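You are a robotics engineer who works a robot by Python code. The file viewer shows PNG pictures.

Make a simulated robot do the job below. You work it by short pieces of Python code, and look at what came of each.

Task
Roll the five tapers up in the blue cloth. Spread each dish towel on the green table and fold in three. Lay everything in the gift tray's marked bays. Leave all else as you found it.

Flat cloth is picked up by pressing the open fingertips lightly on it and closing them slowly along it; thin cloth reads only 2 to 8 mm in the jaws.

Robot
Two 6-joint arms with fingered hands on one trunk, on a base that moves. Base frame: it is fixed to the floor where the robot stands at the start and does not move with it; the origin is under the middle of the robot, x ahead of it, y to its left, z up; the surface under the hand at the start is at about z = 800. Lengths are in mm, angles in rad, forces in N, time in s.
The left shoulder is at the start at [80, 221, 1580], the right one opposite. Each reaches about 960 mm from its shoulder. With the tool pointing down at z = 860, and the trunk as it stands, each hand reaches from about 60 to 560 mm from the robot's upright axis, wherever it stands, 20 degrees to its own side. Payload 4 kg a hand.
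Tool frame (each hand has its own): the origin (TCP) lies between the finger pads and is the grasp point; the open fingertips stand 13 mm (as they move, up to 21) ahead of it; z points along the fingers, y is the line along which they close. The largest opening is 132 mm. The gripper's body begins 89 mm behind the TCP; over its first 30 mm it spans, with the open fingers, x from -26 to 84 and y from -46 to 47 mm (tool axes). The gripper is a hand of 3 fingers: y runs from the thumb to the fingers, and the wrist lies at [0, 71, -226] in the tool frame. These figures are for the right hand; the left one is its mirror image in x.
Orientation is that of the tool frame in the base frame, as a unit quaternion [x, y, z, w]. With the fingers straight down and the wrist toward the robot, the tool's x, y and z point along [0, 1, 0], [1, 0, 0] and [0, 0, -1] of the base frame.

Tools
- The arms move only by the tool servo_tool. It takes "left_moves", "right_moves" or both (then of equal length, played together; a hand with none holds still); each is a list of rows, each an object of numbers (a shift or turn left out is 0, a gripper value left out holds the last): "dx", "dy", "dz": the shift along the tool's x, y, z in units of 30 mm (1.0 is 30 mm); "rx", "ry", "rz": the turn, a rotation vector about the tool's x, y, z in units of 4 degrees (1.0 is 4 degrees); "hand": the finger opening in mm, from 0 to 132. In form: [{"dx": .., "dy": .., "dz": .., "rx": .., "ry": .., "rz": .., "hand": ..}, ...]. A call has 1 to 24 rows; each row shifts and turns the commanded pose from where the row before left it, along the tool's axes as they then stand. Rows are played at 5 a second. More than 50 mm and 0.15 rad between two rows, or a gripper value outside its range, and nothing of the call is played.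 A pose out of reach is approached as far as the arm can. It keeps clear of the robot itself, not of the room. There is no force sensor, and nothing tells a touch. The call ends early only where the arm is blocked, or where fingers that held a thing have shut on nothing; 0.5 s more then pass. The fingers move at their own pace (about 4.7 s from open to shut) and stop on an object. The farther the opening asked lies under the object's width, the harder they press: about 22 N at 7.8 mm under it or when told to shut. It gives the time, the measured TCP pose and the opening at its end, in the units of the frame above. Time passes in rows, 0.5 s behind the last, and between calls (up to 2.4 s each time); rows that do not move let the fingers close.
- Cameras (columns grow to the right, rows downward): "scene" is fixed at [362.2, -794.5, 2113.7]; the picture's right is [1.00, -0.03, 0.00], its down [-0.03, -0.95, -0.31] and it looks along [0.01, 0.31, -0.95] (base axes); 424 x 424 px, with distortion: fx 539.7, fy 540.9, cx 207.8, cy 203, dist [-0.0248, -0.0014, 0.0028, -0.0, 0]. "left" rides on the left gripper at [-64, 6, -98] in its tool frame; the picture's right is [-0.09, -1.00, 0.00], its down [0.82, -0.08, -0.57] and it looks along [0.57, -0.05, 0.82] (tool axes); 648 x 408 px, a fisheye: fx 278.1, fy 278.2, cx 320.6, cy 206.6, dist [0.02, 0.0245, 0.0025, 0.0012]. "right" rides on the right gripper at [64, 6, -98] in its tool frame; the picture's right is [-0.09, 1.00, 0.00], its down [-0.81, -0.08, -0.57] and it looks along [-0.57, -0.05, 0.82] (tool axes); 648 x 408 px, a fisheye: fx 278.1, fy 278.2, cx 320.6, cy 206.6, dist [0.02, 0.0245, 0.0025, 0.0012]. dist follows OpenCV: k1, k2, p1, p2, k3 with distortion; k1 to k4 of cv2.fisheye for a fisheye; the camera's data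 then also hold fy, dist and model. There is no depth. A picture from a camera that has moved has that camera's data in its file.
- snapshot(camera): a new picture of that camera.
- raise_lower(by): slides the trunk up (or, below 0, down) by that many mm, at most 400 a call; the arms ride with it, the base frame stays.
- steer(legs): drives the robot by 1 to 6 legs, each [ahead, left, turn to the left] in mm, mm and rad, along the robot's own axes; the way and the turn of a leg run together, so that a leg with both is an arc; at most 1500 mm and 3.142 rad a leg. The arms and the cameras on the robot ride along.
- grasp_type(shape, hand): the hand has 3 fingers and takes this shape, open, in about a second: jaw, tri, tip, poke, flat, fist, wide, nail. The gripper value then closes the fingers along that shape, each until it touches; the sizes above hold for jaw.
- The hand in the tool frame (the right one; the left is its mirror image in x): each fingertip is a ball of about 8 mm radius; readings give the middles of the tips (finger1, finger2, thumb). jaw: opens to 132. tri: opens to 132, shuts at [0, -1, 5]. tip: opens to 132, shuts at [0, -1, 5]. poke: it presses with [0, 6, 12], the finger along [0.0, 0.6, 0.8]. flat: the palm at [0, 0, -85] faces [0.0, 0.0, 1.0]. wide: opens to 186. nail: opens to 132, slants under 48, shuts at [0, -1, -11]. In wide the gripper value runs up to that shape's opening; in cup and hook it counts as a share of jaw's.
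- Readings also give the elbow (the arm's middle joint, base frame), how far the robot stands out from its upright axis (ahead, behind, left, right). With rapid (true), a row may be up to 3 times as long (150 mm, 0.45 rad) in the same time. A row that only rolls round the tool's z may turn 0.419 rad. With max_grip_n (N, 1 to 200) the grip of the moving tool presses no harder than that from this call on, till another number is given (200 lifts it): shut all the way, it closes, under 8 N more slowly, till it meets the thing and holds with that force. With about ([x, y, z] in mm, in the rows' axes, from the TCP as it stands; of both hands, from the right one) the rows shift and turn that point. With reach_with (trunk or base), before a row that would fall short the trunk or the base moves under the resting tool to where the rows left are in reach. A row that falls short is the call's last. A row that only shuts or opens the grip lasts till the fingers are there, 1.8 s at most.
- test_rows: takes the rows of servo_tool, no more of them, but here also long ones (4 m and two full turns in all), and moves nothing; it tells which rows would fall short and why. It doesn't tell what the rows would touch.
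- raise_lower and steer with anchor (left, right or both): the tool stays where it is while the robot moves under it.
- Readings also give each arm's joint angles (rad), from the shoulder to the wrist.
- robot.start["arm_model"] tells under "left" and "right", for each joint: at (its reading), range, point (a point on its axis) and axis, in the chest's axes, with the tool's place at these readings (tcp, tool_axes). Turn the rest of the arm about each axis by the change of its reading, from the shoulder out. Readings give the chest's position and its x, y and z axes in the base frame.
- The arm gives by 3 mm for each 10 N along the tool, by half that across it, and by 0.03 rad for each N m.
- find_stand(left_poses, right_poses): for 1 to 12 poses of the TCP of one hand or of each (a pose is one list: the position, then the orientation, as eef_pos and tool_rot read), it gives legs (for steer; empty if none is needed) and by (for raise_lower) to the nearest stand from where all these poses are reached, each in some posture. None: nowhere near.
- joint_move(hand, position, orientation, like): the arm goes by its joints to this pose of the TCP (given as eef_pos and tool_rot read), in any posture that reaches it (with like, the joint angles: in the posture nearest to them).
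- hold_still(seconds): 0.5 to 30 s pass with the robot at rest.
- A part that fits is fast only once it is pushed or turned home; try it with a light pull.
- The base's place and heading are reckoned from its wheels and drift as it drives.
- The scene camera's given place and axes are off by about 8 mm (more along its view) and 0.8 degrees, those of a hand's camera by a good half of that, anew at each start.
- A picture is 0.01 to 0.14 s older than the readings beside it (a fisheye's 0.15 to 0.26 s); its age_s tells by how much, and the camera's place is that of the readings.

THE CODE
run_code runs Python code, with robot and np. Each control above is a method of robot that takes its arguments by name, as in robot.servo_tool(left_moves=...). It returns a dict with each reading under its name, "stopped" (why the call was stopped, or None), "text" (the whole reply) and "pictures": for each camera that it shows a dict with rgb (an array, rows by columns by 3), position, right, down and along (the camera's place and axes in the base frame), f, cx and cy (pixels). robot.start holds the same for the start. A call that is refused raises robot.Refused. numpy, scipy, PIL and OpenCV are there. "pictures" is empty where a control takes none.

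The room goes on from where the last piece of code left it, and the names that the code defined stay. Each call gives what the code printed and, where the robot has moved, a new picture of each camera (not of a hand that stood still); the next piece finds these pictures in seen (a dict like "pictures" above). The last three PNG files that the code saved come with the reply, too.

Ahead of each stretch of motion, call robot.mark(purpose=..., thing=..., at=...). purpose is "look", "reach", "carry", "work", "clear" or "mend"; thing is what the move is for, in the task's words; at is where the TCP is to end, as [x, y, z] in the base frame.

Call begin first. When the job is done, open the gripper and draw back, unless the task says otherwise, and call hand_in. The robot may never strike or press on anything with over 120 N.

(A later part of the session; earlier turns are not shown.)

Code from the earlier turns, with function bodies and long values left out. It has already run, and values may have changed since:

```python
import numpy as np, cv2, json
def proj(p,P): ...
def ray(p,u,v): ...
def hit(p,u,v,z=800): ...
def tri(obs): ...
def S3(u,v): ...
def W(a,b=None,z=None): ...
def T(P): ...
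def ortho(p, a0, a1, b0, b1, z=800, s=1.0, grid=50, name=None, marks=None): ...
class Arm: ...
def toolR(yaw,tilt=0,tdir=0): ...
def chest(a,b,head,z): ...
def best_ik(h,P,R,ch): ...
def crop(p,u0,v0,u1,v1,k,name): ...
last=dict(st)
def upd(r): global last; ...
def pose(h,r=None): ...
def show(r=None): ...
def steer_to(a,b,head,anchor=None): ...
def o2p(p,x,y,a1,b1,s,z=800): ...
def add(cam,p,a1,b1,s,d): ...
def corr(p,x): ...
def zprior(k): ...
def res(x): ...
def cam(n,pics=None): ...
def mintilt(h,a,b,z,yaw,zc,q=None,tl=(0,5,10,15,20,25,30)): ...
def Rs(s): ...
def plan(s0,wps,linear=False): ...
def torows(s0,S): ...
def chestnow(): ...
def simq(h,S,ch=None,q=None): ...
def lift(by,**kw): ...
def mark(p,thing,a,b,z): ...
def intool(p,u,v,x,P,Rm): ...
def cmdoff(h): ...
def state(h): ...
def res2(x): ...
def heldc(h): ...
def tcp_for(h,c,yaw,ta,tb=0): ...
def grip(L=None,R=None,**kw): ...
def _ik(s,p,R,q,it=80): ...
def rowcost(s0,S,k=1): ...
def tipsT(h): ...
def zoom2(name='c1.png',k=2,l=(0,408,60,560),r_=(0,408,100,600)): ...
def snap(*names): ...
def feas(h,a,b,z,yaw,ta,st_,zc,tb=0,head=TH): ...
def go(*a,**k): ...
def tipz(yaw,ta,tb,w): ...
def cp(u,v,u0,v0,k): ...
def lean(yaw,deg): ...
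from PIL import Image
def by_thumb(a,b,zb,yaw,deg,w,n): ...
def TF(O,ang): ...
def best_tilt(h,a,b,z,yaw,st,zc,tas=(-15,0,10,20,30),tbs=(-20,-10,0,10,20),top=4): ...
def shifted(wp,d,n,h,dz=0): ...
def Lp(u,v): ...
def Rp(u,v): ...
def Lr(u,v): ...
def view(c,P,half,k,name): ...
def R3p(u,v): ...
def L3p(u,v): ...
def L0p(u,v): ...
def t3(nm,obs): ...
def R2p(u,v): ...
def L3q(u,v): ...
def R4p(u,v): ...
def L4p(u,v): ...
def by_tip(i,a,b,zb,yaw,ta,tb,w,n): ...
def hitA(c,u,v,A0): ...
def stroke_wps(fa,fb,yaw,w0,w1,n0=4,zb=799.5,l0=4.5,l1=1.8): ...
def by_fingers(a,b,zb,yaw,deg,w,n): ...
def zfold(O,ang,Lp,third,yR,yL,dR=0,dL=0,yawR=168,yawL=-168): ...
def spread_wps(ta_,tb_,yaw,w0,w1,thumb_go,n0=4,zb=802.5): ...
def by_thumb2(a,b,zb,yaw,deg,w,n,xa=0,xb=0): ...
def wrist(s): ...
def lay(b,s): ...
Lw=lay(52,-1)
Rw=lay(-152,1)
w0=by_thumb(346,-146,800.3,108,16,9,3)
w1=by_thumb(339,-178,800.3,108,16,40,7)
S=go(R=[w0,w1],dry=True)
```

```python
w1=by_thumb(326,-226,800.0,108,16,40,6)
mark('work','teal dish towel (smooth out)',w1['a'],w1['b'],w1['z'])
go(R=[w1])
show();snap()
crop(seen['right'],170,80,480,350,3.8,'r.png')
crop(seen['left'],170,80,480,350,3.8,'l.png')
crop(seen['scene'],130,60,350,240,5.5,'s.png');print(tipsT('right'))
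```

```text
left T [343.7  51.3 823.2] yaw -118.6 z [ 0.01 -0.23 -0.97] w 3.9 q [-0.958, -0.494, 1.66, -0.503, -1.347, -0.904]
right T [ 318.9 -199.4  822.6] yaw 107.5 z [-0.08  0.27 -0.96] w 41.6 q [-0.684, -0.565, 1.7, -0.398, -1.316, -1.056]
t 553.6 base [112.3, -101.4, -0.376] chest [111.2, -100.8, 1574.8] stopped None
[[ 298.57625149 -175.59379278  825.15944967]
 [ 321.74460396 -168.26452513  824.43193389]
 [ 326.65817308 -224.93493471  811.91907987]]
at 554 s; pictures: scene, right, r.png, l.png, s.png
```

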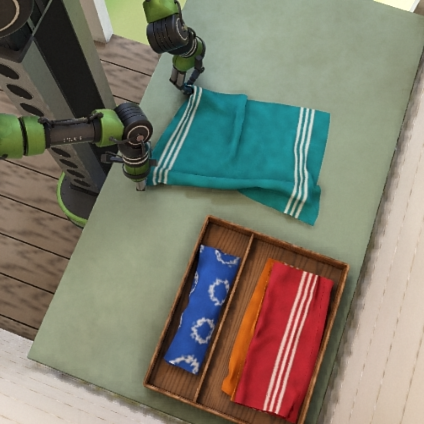

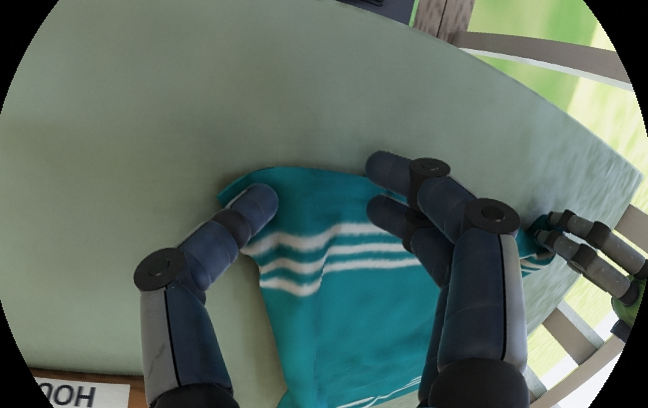

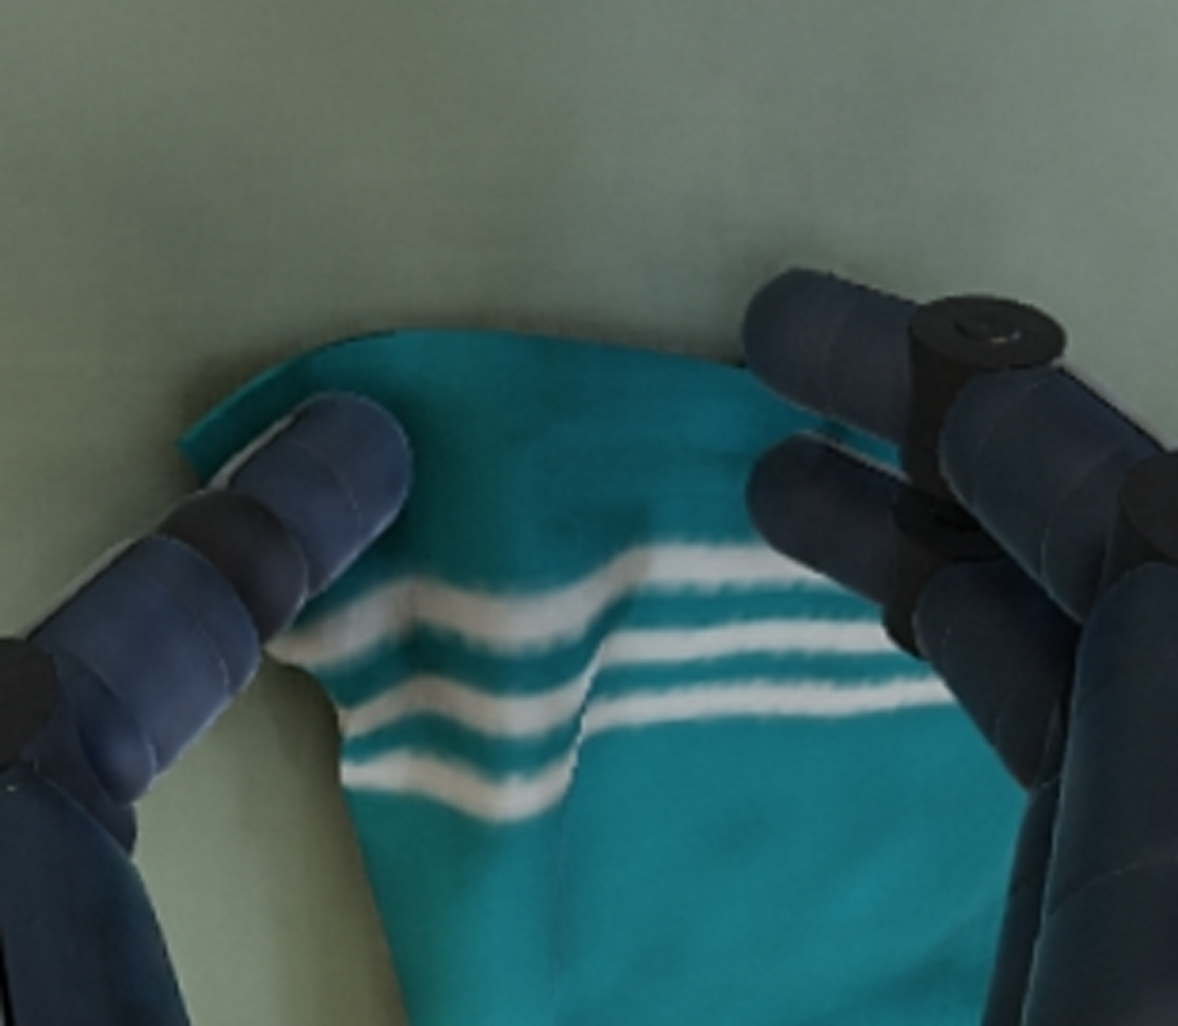

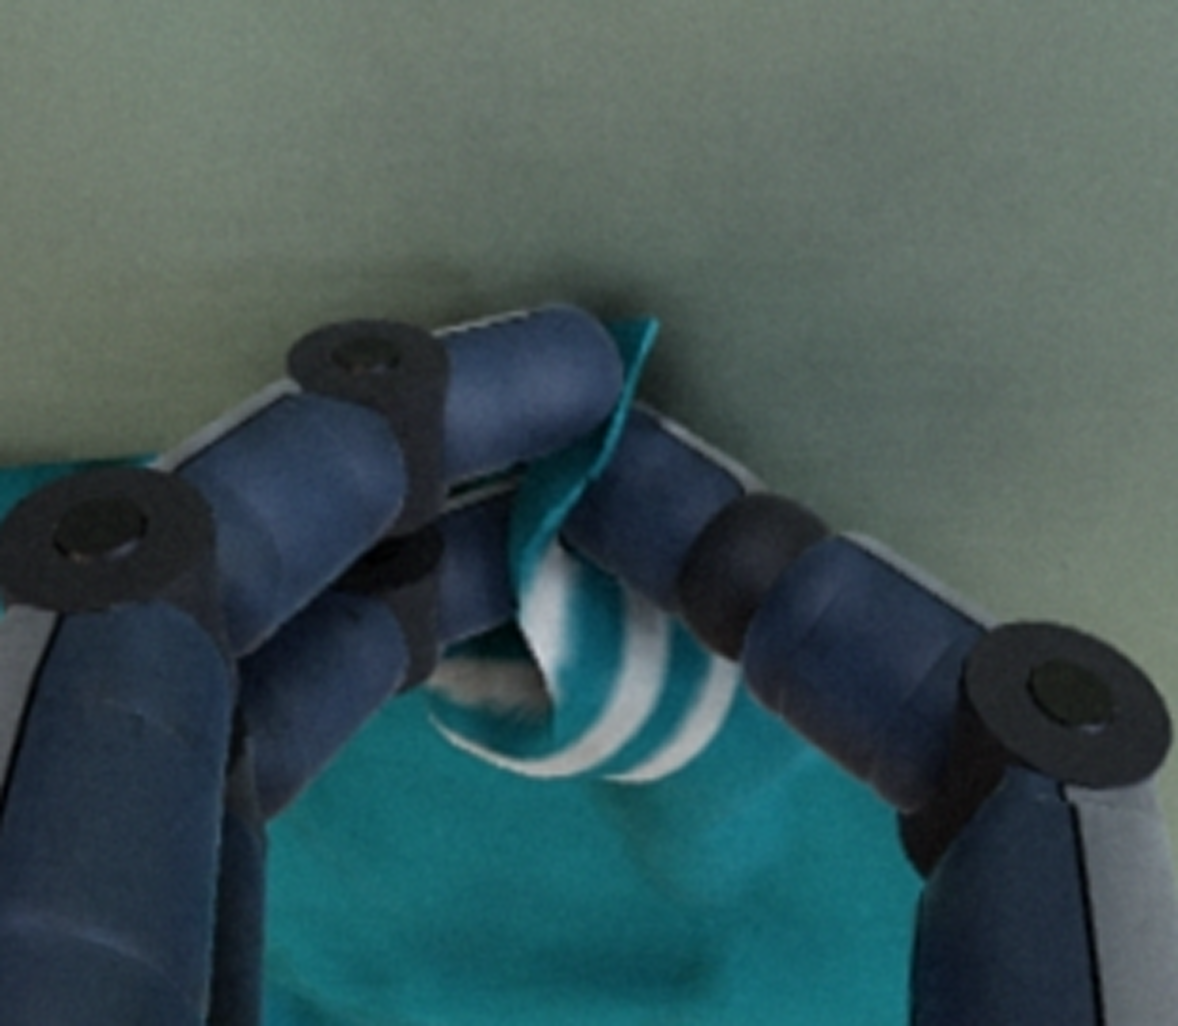

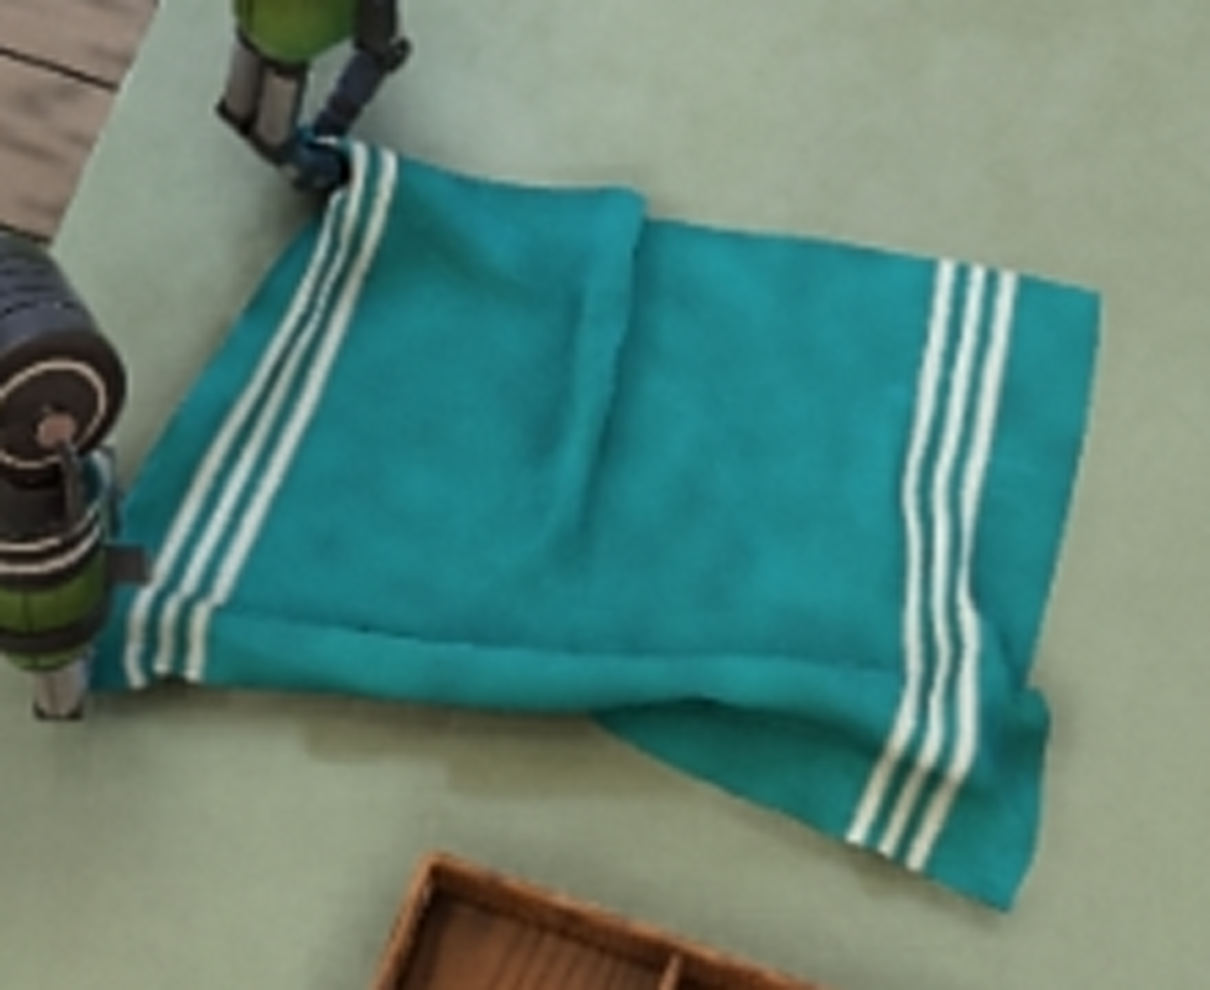

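```python
ortho(cam('scene'),250,850,-300,200,z=803,s=1.8,name='s.png');
up=by_thumb(328,-226,835,108,14,40,2)
f0=by_fingers(704,92,840,160,-16,30,9);f1=by_fingers(704,92,800.2,160,-16,30,3);f2=by_fingers(758,80,800.2,160,-16,30,6)
print(f0,f2)
S=go(R=[up,dict(n=4,a=480,b=-110,z=880,yaw=130,ta=5,tb=6),dict(f0,n=6),f1,f2],dry=True)
print([np.linalg.norm(wrist(state('left'))-wrist(S['right'][i])).round() for i in range(len(S['right']))])
print([k for k in last.keys()]);print(T(np.array(last['left_elbow'])) if 'left_elbow' in last else '')
```

```text
{'n': 9, 'a': np.float64(723.4029057501467), 'b': np.float64(84.93791984867404), 'z': np.float64(859.4343461722641), 'yaw': 160, 'h': 30, 'ta': np.float64(15.035081932574533), 'tb': np.float64(-5.472322293210702)} {'n': 6, 'a': np.float64(777.4029057501467), 'b': np.float64(72.93791984867404), 'z': np.float64(819.6343461722641), 'yaw': 160, 'h': 30, 'ta': np.float64(15.035081932574533), 'tb': np.float64(-5.472322293210702)}
right n 23 ikerr 81.1 at [12, 13, 14, 15, 16, 17, 18, 19, 20, 21, 22] qmin [-0.81 -0.59  0.3  -1.31 -1.46 -1.41] qmax [-0.68  0.67  1.83 -0.41 -0.75 -1.07] dq 0.4
right hand would fall short: row 13, 14, 15, 16, 17, 19, 20, 21, 22 (row 13: the arm is stretched; short by 30.0 mm and 0.052 rad; the last pose is in reach with the trunk moved by -250.0 mm; with reach_with the robot looks for a place from which the rows are in reach)

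[np.float64(235.0), np.float64(232.0), np.float64(220.0), np.float64(199.0), np.float64(182.0), np.float64(171.0), np.float64(166.0), np.float64(169.0), np.float64(182.0), np.float64(204.0), np.float64(231.0), np.float64(263.0), np.float64(293.0), np.float64(305.0), np.float64(305.0), np.float64(306.0), np.float64(307.0), np.float64(311.0), np.float64(319.0), np.float64(330.0), np.float64(341.0), np.float64(351.0), np.float64(356.0)]
['stopped', 'text', 'time', 'left_eef_pos', 'left_tool_rot', 'left_gripper_width', 'left_shape', 'left_fingertips', 'left_joint angles', 'left_elbow', 'right_eef_pos', 'right_tool_rot', 'right_gripper_width', 'right_shape', 'right_fingertips', 'right_joint angles', 'right_elbow', "right joints allow a turn about the tool's z of", 'trunk travel left (down, up)', 'robot x, y, heading', 'stands out', 'chest position', 'chest axes', 'pictures']
[ 137.49114238  285.67496524 1227.        ]
at 554 s; pictures: scene, s.png
```

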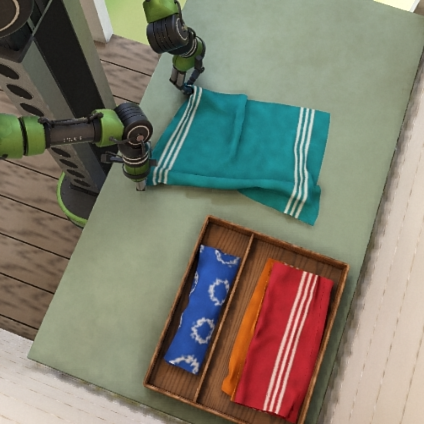

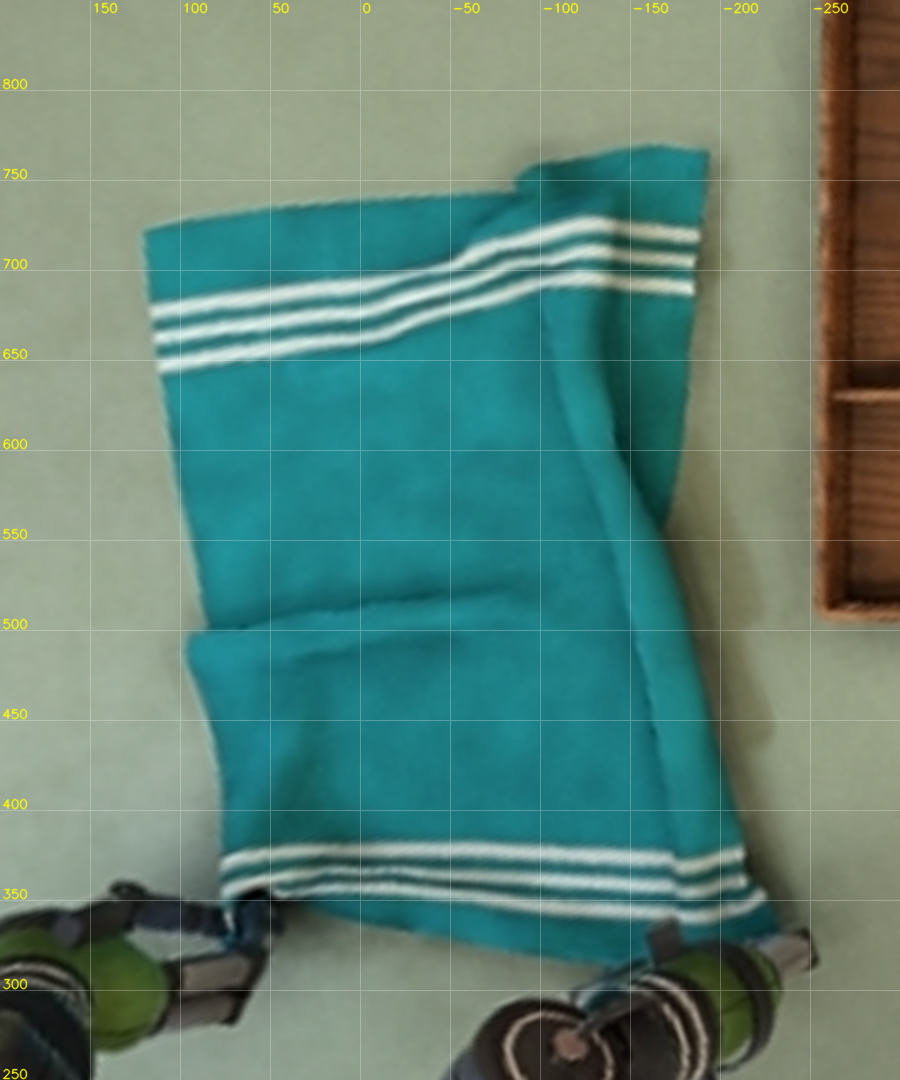

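```python
for yaw,deg,ta,tb in [(180,0,35,0),(180,0,35,15),(170,0,30,20),(190,0,30,20),(180,0,40,25),(200,0,30,30)]:
    for a in (680,720,760):
        o=tipz(yaw,ta,tb,30);i=int(np.argmin(o[:,2]))
        w=by_tip(i,a,85,800.2,yaw,ta,tb,30,8)
        S=plan(state('right'),[dict(n=4,a=480,b=-110,z=880,yaw=150,ta=10,tb=10),w],False)
        Q,E=simq('right',S,None)
        print(yaw,ta,tb,a,i,o[:,2].round(1),E[-1].round(1),Q[-1].round(2))
```

```text
180 35 0 680 0 [-25.5 -25.5   1.8] 42.0 [-0.88  0.52  0.3  -1.87 -0.84 -0.79]
180 35 0 720 0 [-25.5 -25.5   1.8] 57.3 [-0.81  0.54  0.3  -1.91 -0.77 -0.79]
180 35 0 760 0 [-25.5 -25.5   1.8] 74.4 [-0.75  0.57  0.3  -1.95 -0.71 -0.79]
180 35 15 680 0 [-28.1 -22.3   1.7] 24.4 [-0.82  0.48  0.3  -2.12 -0.77 -0.41]
180 35 15 720 0 [-28.1 -22.3   1.7] 40.4 [-0.75  0.51  0.3  -2.16 -0.69 -0.41]
180 35 15 760 0 [-28.1 -22.3   1.7] 58.4 [-0.69  0.54  0.3  -2.19 -0.63 -0.42]
170 30 20 680 0 [-27.  -17.2  -1.6] 16.4 [-0.77  0.49  0.3  -1.99 -0.69 -0.31]
170 30 20 720 0 [-27.  -17.2  -1.6] 33.7 [-0.71  0.52  0.3  -2.02 -0.62 -0.33]
170 30 20 760 0 [-27.  -17.2  -1.6] 52.9 [-0.65  0.56  0.3  -2.04 -0.56 -0.36]
190 30 20 680 0 [-27.5 -21.8   1. ] 15.5 [-0.75  0.47  0.3  -2.38 -0.62 -0.27]
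190 30 20 720 0 [-27.5 -21.8   1. ] 32.8 [-0.69  0.51  0.3  -2.43 -0.56 -0.26]
190 30 20 760 0 [-27.5 -21.8   1. ] 52.0 [-0.64  0.54  0.3  -2.47 -0.5  -0.26]
180 40 25 680 0 [-30.6 -21.2   3.4] 28.2 [-0.78  0.43  0.3  -2.34 -0.84 -0.1 ]
180 40 25 720 0 [-30.6 -21.2   3.4] 43.3 [-0.72  0.46  0.3  -2.4  -0.76 -0.09]
180 40 25 760 0 [-30.6 -21.2   3.4] 60.5 [-0.66  0.5   0.3  -2.43 -0.7  -0.09]
200 30 30 680 0 [-29.4 -22.6   3. ] 18.0 [-0.68  0.43  0.3  -2.86 -0.66  0.1 ]
200 30 30 720 0 [-29.4 -22.6   3. ] 36.1 [-0.64  0.47  0.3  -2.86 -0.6   0.09]
200 30 30 760 0 [-29.4 -22.6   3. ] 56.1 [-0.6   0.51  0.3  -2.86 -0.55  0.07]
at 554 s; pictures: scene
```

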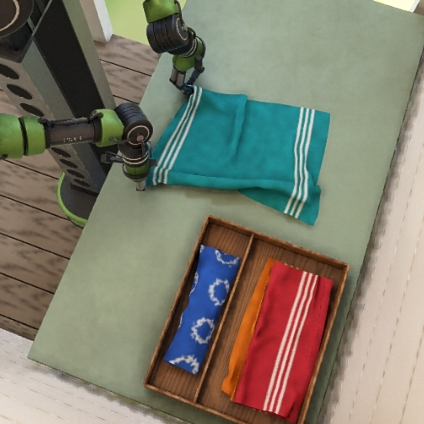

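```python
l1=by_fingers(340,49,809,-118,8,30,5)
l2=by_fingers(345,62,850,-125,4,30,2)
f0=by_fingers(704,94,835,-170,-14,30,10);f1=by_fingers(704,94,800.2,-170,-14,30,3);f2=by_fingers(756,84,800.2,-170,-14,30,6)
r0=by_thumb(326,-226,800.0,108,16,40,5)
r1=by_thumb(328,-226,835,108,14,40,2)
r2=by_thumb(345,40,845,150,14,30,10);r3=by_thumb(345,45,800.2,150,14,30,3);r4=by_thumb(325,55,800.2,150,14,30,6)
S=go(L=[l1,l2,f0,f1,f2],R=[r0,r1,r2,r3,r4],dry=True)
print([np.linalg.norm(wrist(S['left'][i])-wrist(S['right'][i])).round() for i in range(len(S['right']))])
```

```text
left n 27 ikerr 0.2 at [] qmin [-0.93 -0.49  0.47 -1.49 -1.49 -2.12] qmax [-0.23  0.46  1.76 -0.5  -0.33 -0.94] dq 0.14
right n 27 ikerr 0.1 at [] qmin [-1.35 -0.59  1.23 -0.44 -1.58 -1.27] qmax [-0.65  0.01  1.81 -0.4  -1.29 -1.  ] dq 0.11
every row is in reach

[np.float64(238.0), np.float64(236.0), np.float64(235.0), np.float64(234.0), np.float64(232.0), np.float64(228.0), np.float64(225.0), np.float64(218.0), np.float64(205.0), np.float64(190.0), np.float64(181.0), np.float64(183.0), np.float64(196.0), np.float64(219.0), np.float64(246.0), np.float64(271.0), np.float64(287.0), np.float64(292.0), np.float64(292.0), np.float64(291.0), np.float64(292.0), np.float64(297.0), np.float64(309.0), np.float64(325.0), np.float64(341.0), np.float64(355.0), np.float64(362.0)]
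at 554 s; pictures: scene
```

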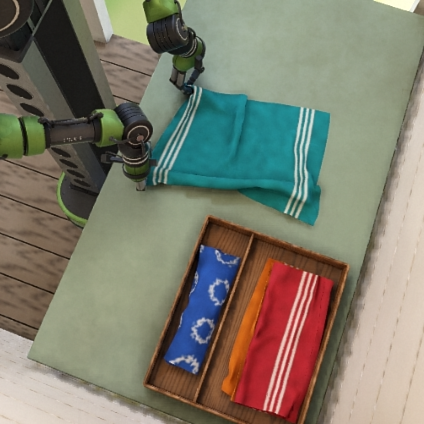

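```python
l1=by_fingers(340,49,809,-118,6,30,5)
f0=by_fingers(704,94,835,-150,-11,30,10);f1=by_fingers(704,94,800.2,-150,-11,30,3);f2=by_fingers(756,84,800.2,-150,-11,30,6)
S=go(L=[l1,l2,f0,f1,f2],R=[r0,r1,r2,r3,r4],dry=True)
mark('clear','teal dish towel corner',l2['a'],l2['b'],l2['z'])
go(L=[l1,l2],R=[r0,r1])
mark('reach','teal dish towel (smooth out)',f0['a'],f0['b'],f0['z'])
go(L=[f0],R=[r2])
show();snap()
crop(seen['right'],170,80,480,350,3.8,'r.png')
crop(seen['left'],170,80,480,350,3.8,'l.png')
ortho(cam('scene'),250,850,-300,200,z=803,s=1.8,name='s.png');
```

```text
left n 27 ikerr 8.5 at [25, 26] qmin [-0.94 -0.49  0.3  -1.34 -1.49 -1.8 ] qmax [-0.28  0.57  1.76 -0.5  -0.6  -0.93] dq 0.18
right n 27 ikerr 0.1 at [] qmin [-1.35 -0.59  1.23 -0.44 -1.58 -1.27] qmax [-0.65  0.01  1.81 -0.4  -1.29 -1.  ] dq 0.11
every row is in reach

left T [722.9 104.2 851.4] yaw -150.3 z [ 0.16  0.1  -0.98] w 29.9 q [-0.29, 0.209, 1.004, -0.948, -0.764, -1.773]
right T [327.   51.6 862.2] yaw 149.9 z [-0.21  0.12 -0.97] w 29.1 q [-1.3, -0.058, 1.443, -0.442, -1.518, -1.264]
t 558.3 base [112.3, -101.4, -0.376] chest [113.3, -101.8, 1574.8] stopped None
at 558 s; pictures: scene, right, left, r.png, l.png, s.png
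```

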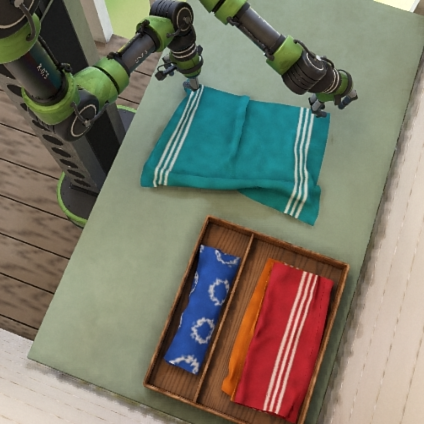

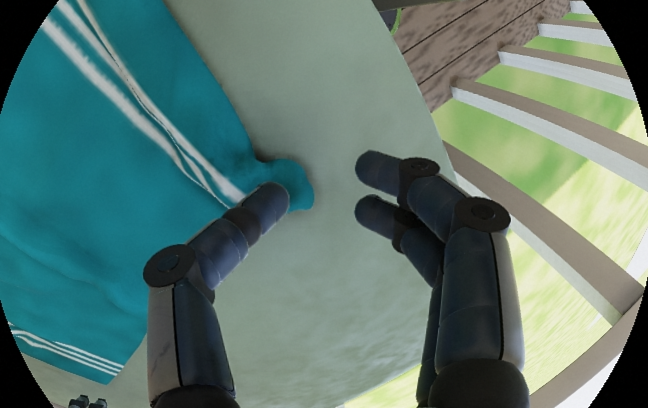

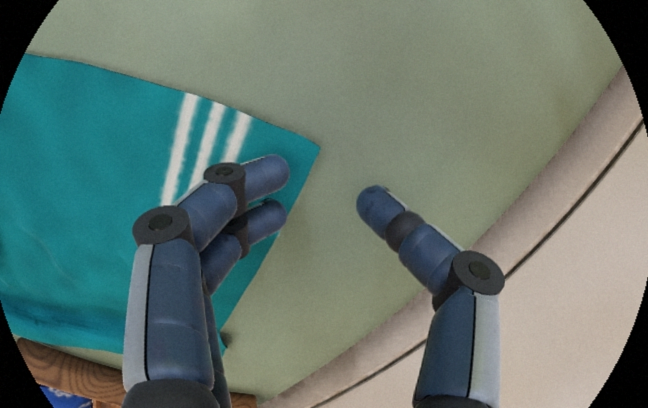

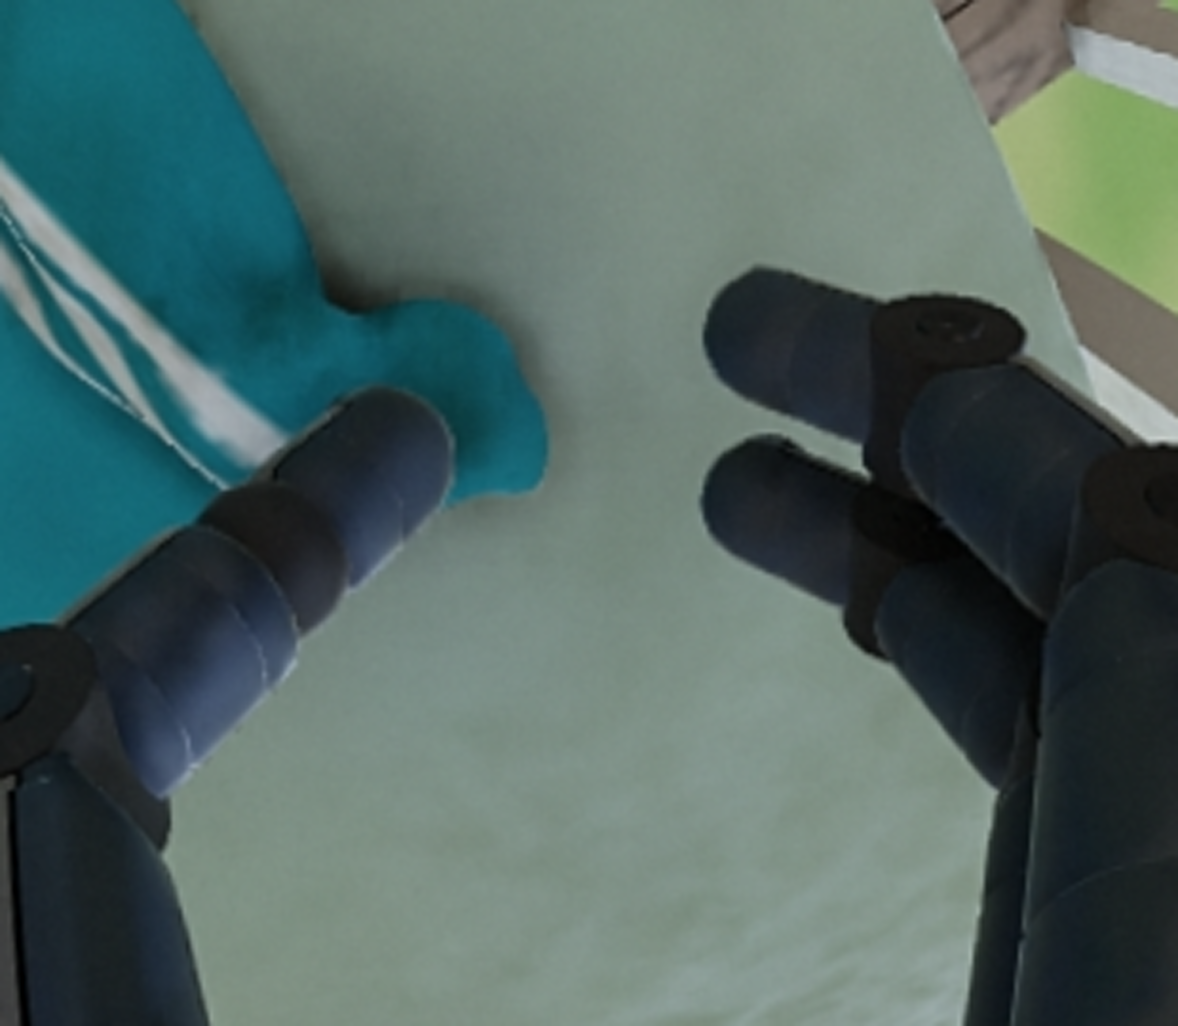

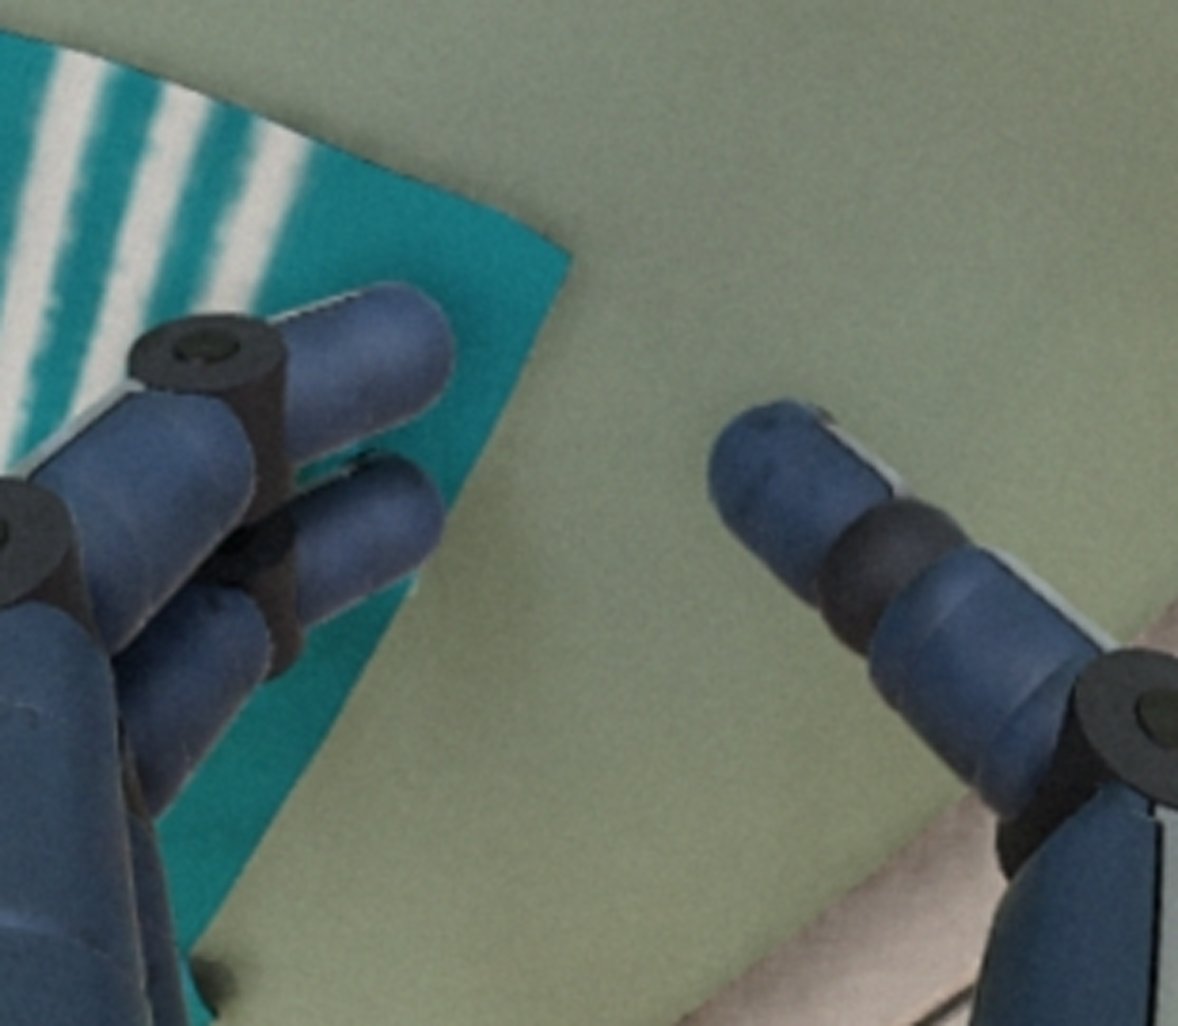

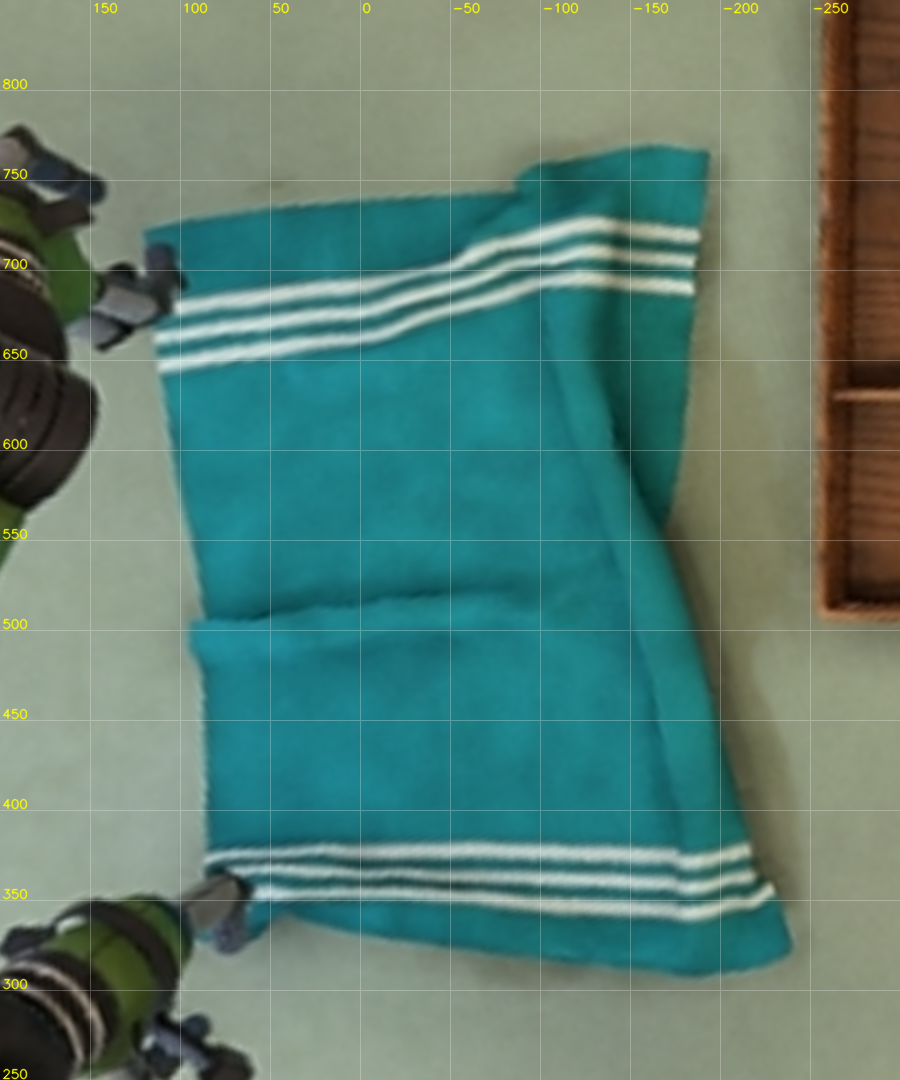

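```python
a=ortho(cam('right'),280,420,-10,130,z=803,s=4,grid=20);b=ortho(cam('left'),640,780,20,160,z=803,s=4,grid=20)
Image.fromarray(np.hstack([a,b])).save('s.png')
f1=by_fingers(704,96,800.2,-162,-13,30,3);f2=by_fingers(748,86,800.2,-162,-13,30,6)
r3=by_thumb(336,66,800.2,150,14,30,3);r4=by_thumb(314,72,800.2,150,14,30,6)
S=go(L=[f1,f2],R=[r3,r4],dry=True)
```

```text
left n 9 ikerr 0.1 at [] qmin [-0.28  0.22  0.51 -1.35 -0.68 -1.76] qmax [-0.26  0.44  0.94 -0.99 -0.46 -1.45] dq 0.12
right n 9 ikerr 0.0 at [] qmin [-1.39 -0.03  1.18 -0.44 -1.47 -1.24] qmax [-1.3   0.05  1.37 -0.43 -1.39 -1.12] dq 0.11
every row is in reach
at 558 s; pictures: scene, s.png
```

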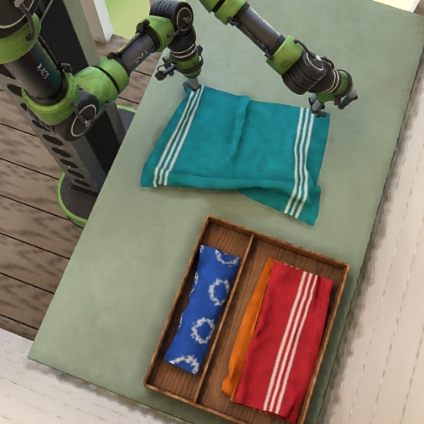

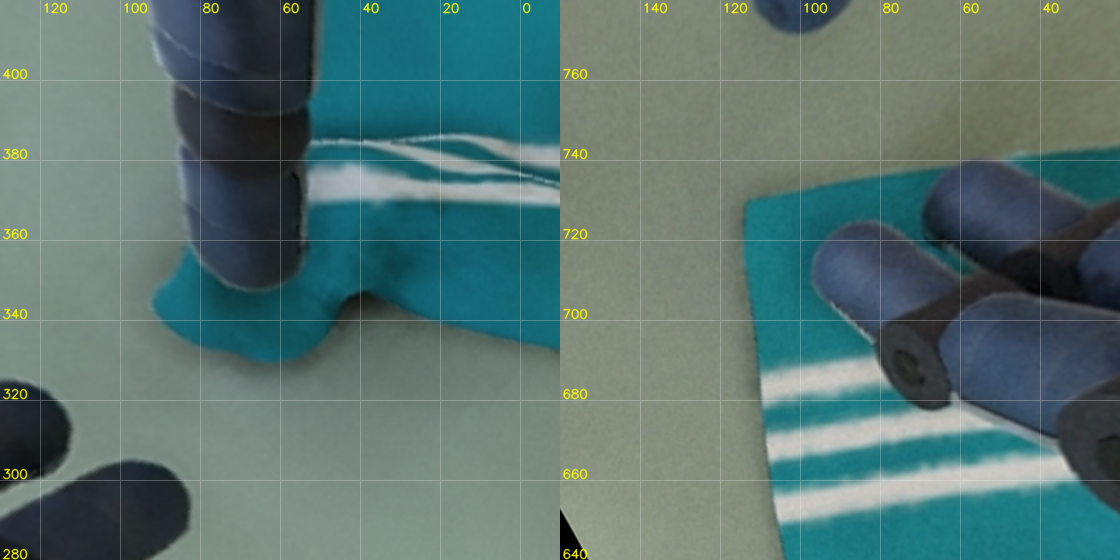

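```python
f1=by_fingers(710,92,800.2,-162,-13,30,3);f2=by_fingers(750,83,800.2,-162,-13,30,7)
r3=by_thumb(342,68,800.2,150,14,30,3);r4=by_thumb(312,78,800.2,150,14,30,7)
mark('work','teal dish towel (smooth out)',f2['a'],f2['b'],f2['z'])
go(L=[f1,f2],R=[r3,r4])
show();snap()
print(tipsT('left'),tipsT('right'))
ortho(cam('scene'),250,850,-300,200,z=803,s=1.8,name='s.png');
```

```text
left T [771.2  89.9 819.8] yaw -162.0 z [ 0.21  0.07 -0.97] w 30.4 q [-0.257, 0.433, 0.531, -1.318, -0.461, -1.482]
right T [295.6  90.7 821.8] yaw 150.0 z [-0.2   0.12 -0.97] w 29.1 q [-1.41, 0.07, 1.175, -0.435, -1.426, -1.101]
t 560.8 base [112.3, -101.4, -0.376] chest [112.2, -101.7, 1575.0] stopped None
[[747.23451016  94.71377054 810.06208562]
 [754.89465565  71.44203356 810.15389371]
 [794.48652573  98.10614744 821.16338301]] [[268.72213756  92.38137296 821.7327665 ]
 [281.73745373 113.61399156 822.26891241]
 [315.63904329  78.78230294 810.23497319]]
at 561 s; pictures: scene, right, left, s.png
```

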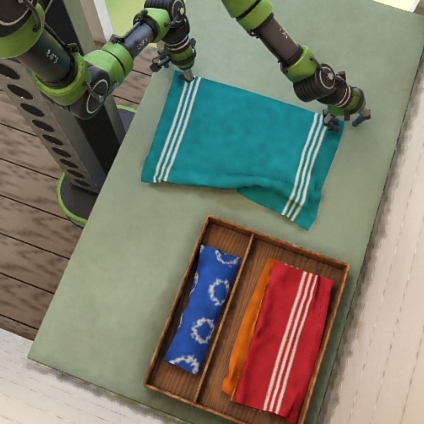

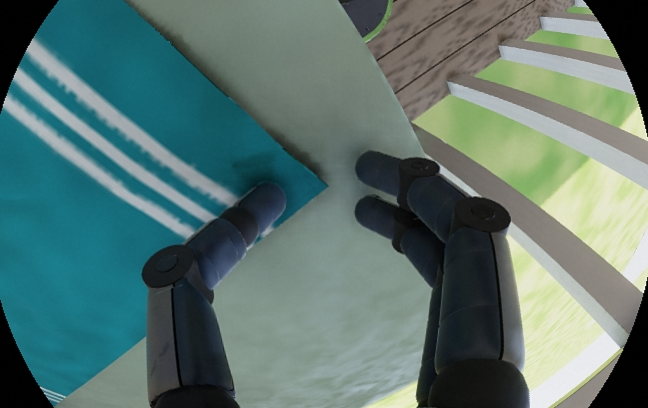

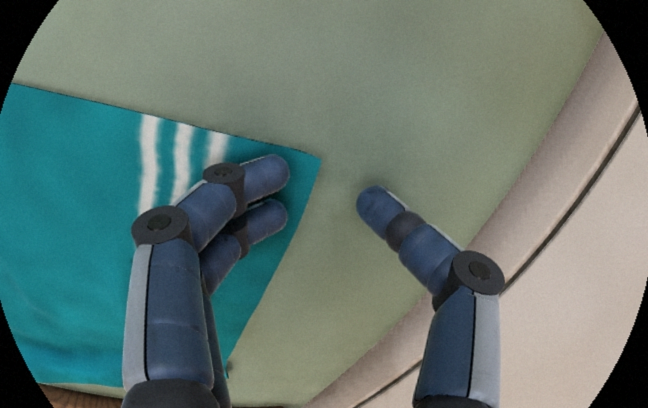

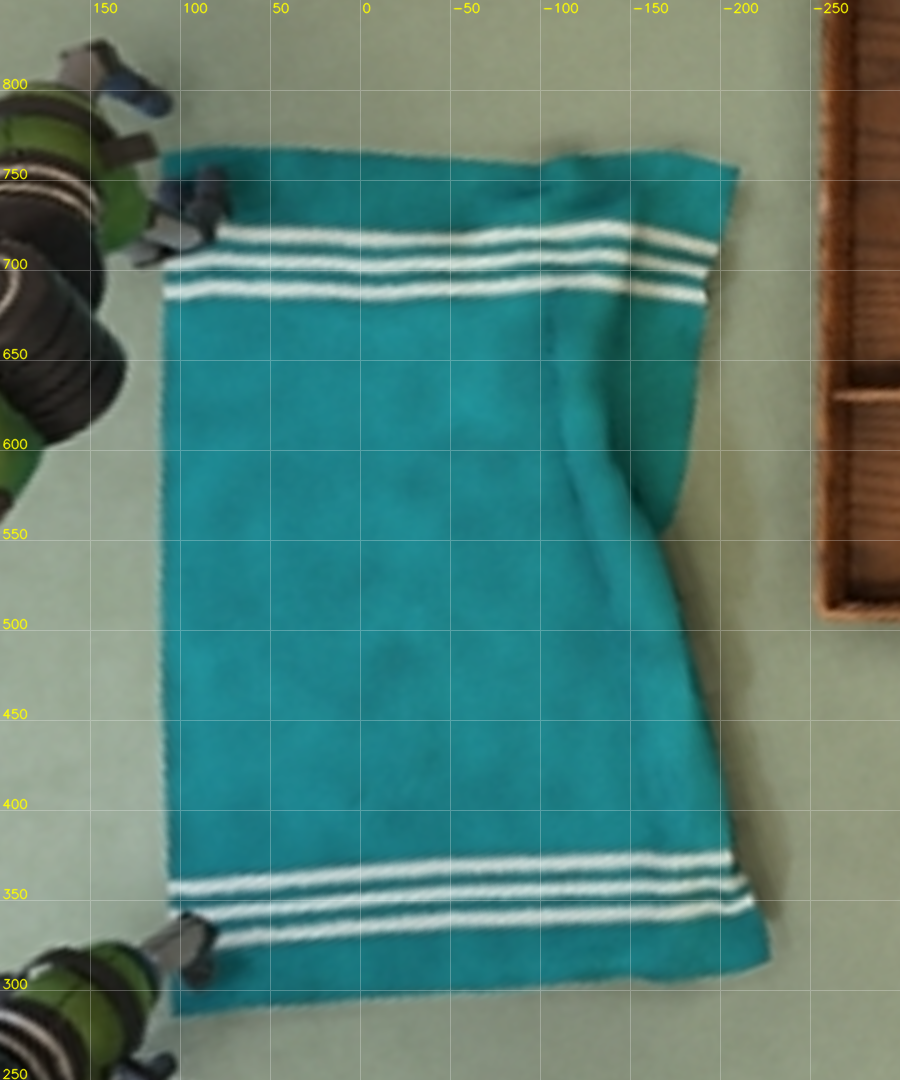

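```python
lu=by_fingers(742,83,832,-162,-13,30,2)
l0=by_fingers(560,40,832,-155,-13,30,8);l1=by_fingers(560,40,800.0,-155,-13,30,3)
ru=by_thumb(316,76,845,150,14,30,2)
t0=by_thumb(608,-169,850,172,20,16,8);t1=by_thumb(608,-169,800.2,172,20,16,3);t2=by_thumb(606,-210,800.2,172,20,16,7)
S=go(L=[lu,dict(l0,n=5),l1],R=[ru,dict(n=4,a=400,b=-100,z=875,yaw=160,ta=-14,tb=5),dict(t0,n=5),t1,t2],dry=True)
print([np.linalg.norm(wrist(S['left'][i])-wrist(S['right'][i])).round() for i in range(len(S['right']))])
```

```text
left n 23 ikerr 0.1 at [] qmin [-0.6  -0.11  0.69 -1.14 -0.94 -1.84] qmax [-0.26  0.37  1.36 -0.97 -0.5  -1.51] dq 0.14
right n 23 ikerr 0.1 at [] qmin [-1.4  -0.32  1.05 -0.45 -1.54 -2.77] qmax [-0.16  0.15  1.72 -0.13 -0.89 -1.14] dq 0.22
every row is in reach

[np.float64(376.0), np.float64(368.0), np.float64(335.0), np.float64(287.0), np.float64(239.0), np.float64(196.0), np.float64(156.0), np.float64(136.0), np.float64(143.0), np.float64(168.0), np.float64(199.0), np.float64(222.0), np.float64(227.0), np.float64(222.0), np.float64(218.0), np.float64(217.0), np.float64(219.0), np.float64(223.0), np.float64(229.0), np.float64(235.0), np.float64(241.0), np.float64(246.0), np.float64(249.0)]
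at 561 s; pictures: scene
```

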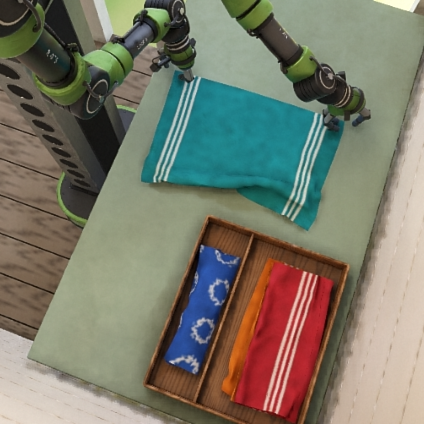

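```python
l0=by_fingers(570,70,832,-155,-13,30,9);l1=by_fingers(570,70,800.0,-155,-13,30,3)
t0=by_thumb(608,-169,850,165,20,16,5);t1=by_thumb(608,-169,800.2,165,20,16,3);t2=by_thumb(606,-210,800.2,165,20,16,7)
Lw=[lu,l0,l1];Rw=[ru,dict(n=4,a=400,b=-110,z=875,yaw=158,ta=-14,tb=5),t0,t1]
S=go(L=Lw,R=Rw+[t2],dry=True)
dd=[np.linalg.norm(wrist(S['left'][i])-wrist(S['right'][i])).round() for i in range(len(S['right']))];print(min(dd))
assert min(dd)>150
mark('work','teal dish towel (smooth out)',t2['a'],t2['b'],t2['z'])
go(L=Lw,R=Rw+[t2])
show();snap()
print(tipsT('left'),tipsT('right'))
crop(seen['right'],70,0,580,400,2.5,'r.png')
ortho(cam('scene'),250,850,-300,200,z=803,s=1.8,name='s.png');
```

```text
left n 23 ikerr 0.2 at [] qmin [-0.49 -0.14  0.69 -1.14 -0.87 -1.85] qmax [-0.26  0.37  1.38 -0.96 -0.5  -1.57] dq 0.14
right n 23 ikerr 0.1 at [] qmin [-1.4  -0.33  1.05 -0.45 -1.54 -2.63] qmax [-0.16  0.15  1.73 -0.18 -0.9  -1.14] dq 0.2
every row is in reach

189.0
left T [589.5  79.  819.8] yaw -154.9 z [ 0.2   0.1  -0.97] w 29.6 q [-0.494, -0.103, 1.251, -1.068, -0.822, -1.571]
right T [ 598.1 -201.7  819.4] yaw 165.3 z [-0.33  0.09 -0.94] w 15.1 q [-0.173, 0.127, 1.094, -0.178, -0.911, -2.623]
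t 566.0 base [112.3, -101.4, -0.376] chest [111.4, -100.1, 1575.0] stopped None
[[565.20149099  80.81915139 810.04275429]
 [575.68515636  58.6752503  810.06287898]
 [611.65741663  89.99655374 821.22856041]] [[ 578.2603877  -209.12468661  819.93730808]
 [ 584.29986693 -185.794208    820.32904566]
 [ 610.83504294 -204.63650846  810.9892305 ]]
at 566 s; pictures: scene, right, left, r.png, s.png
```

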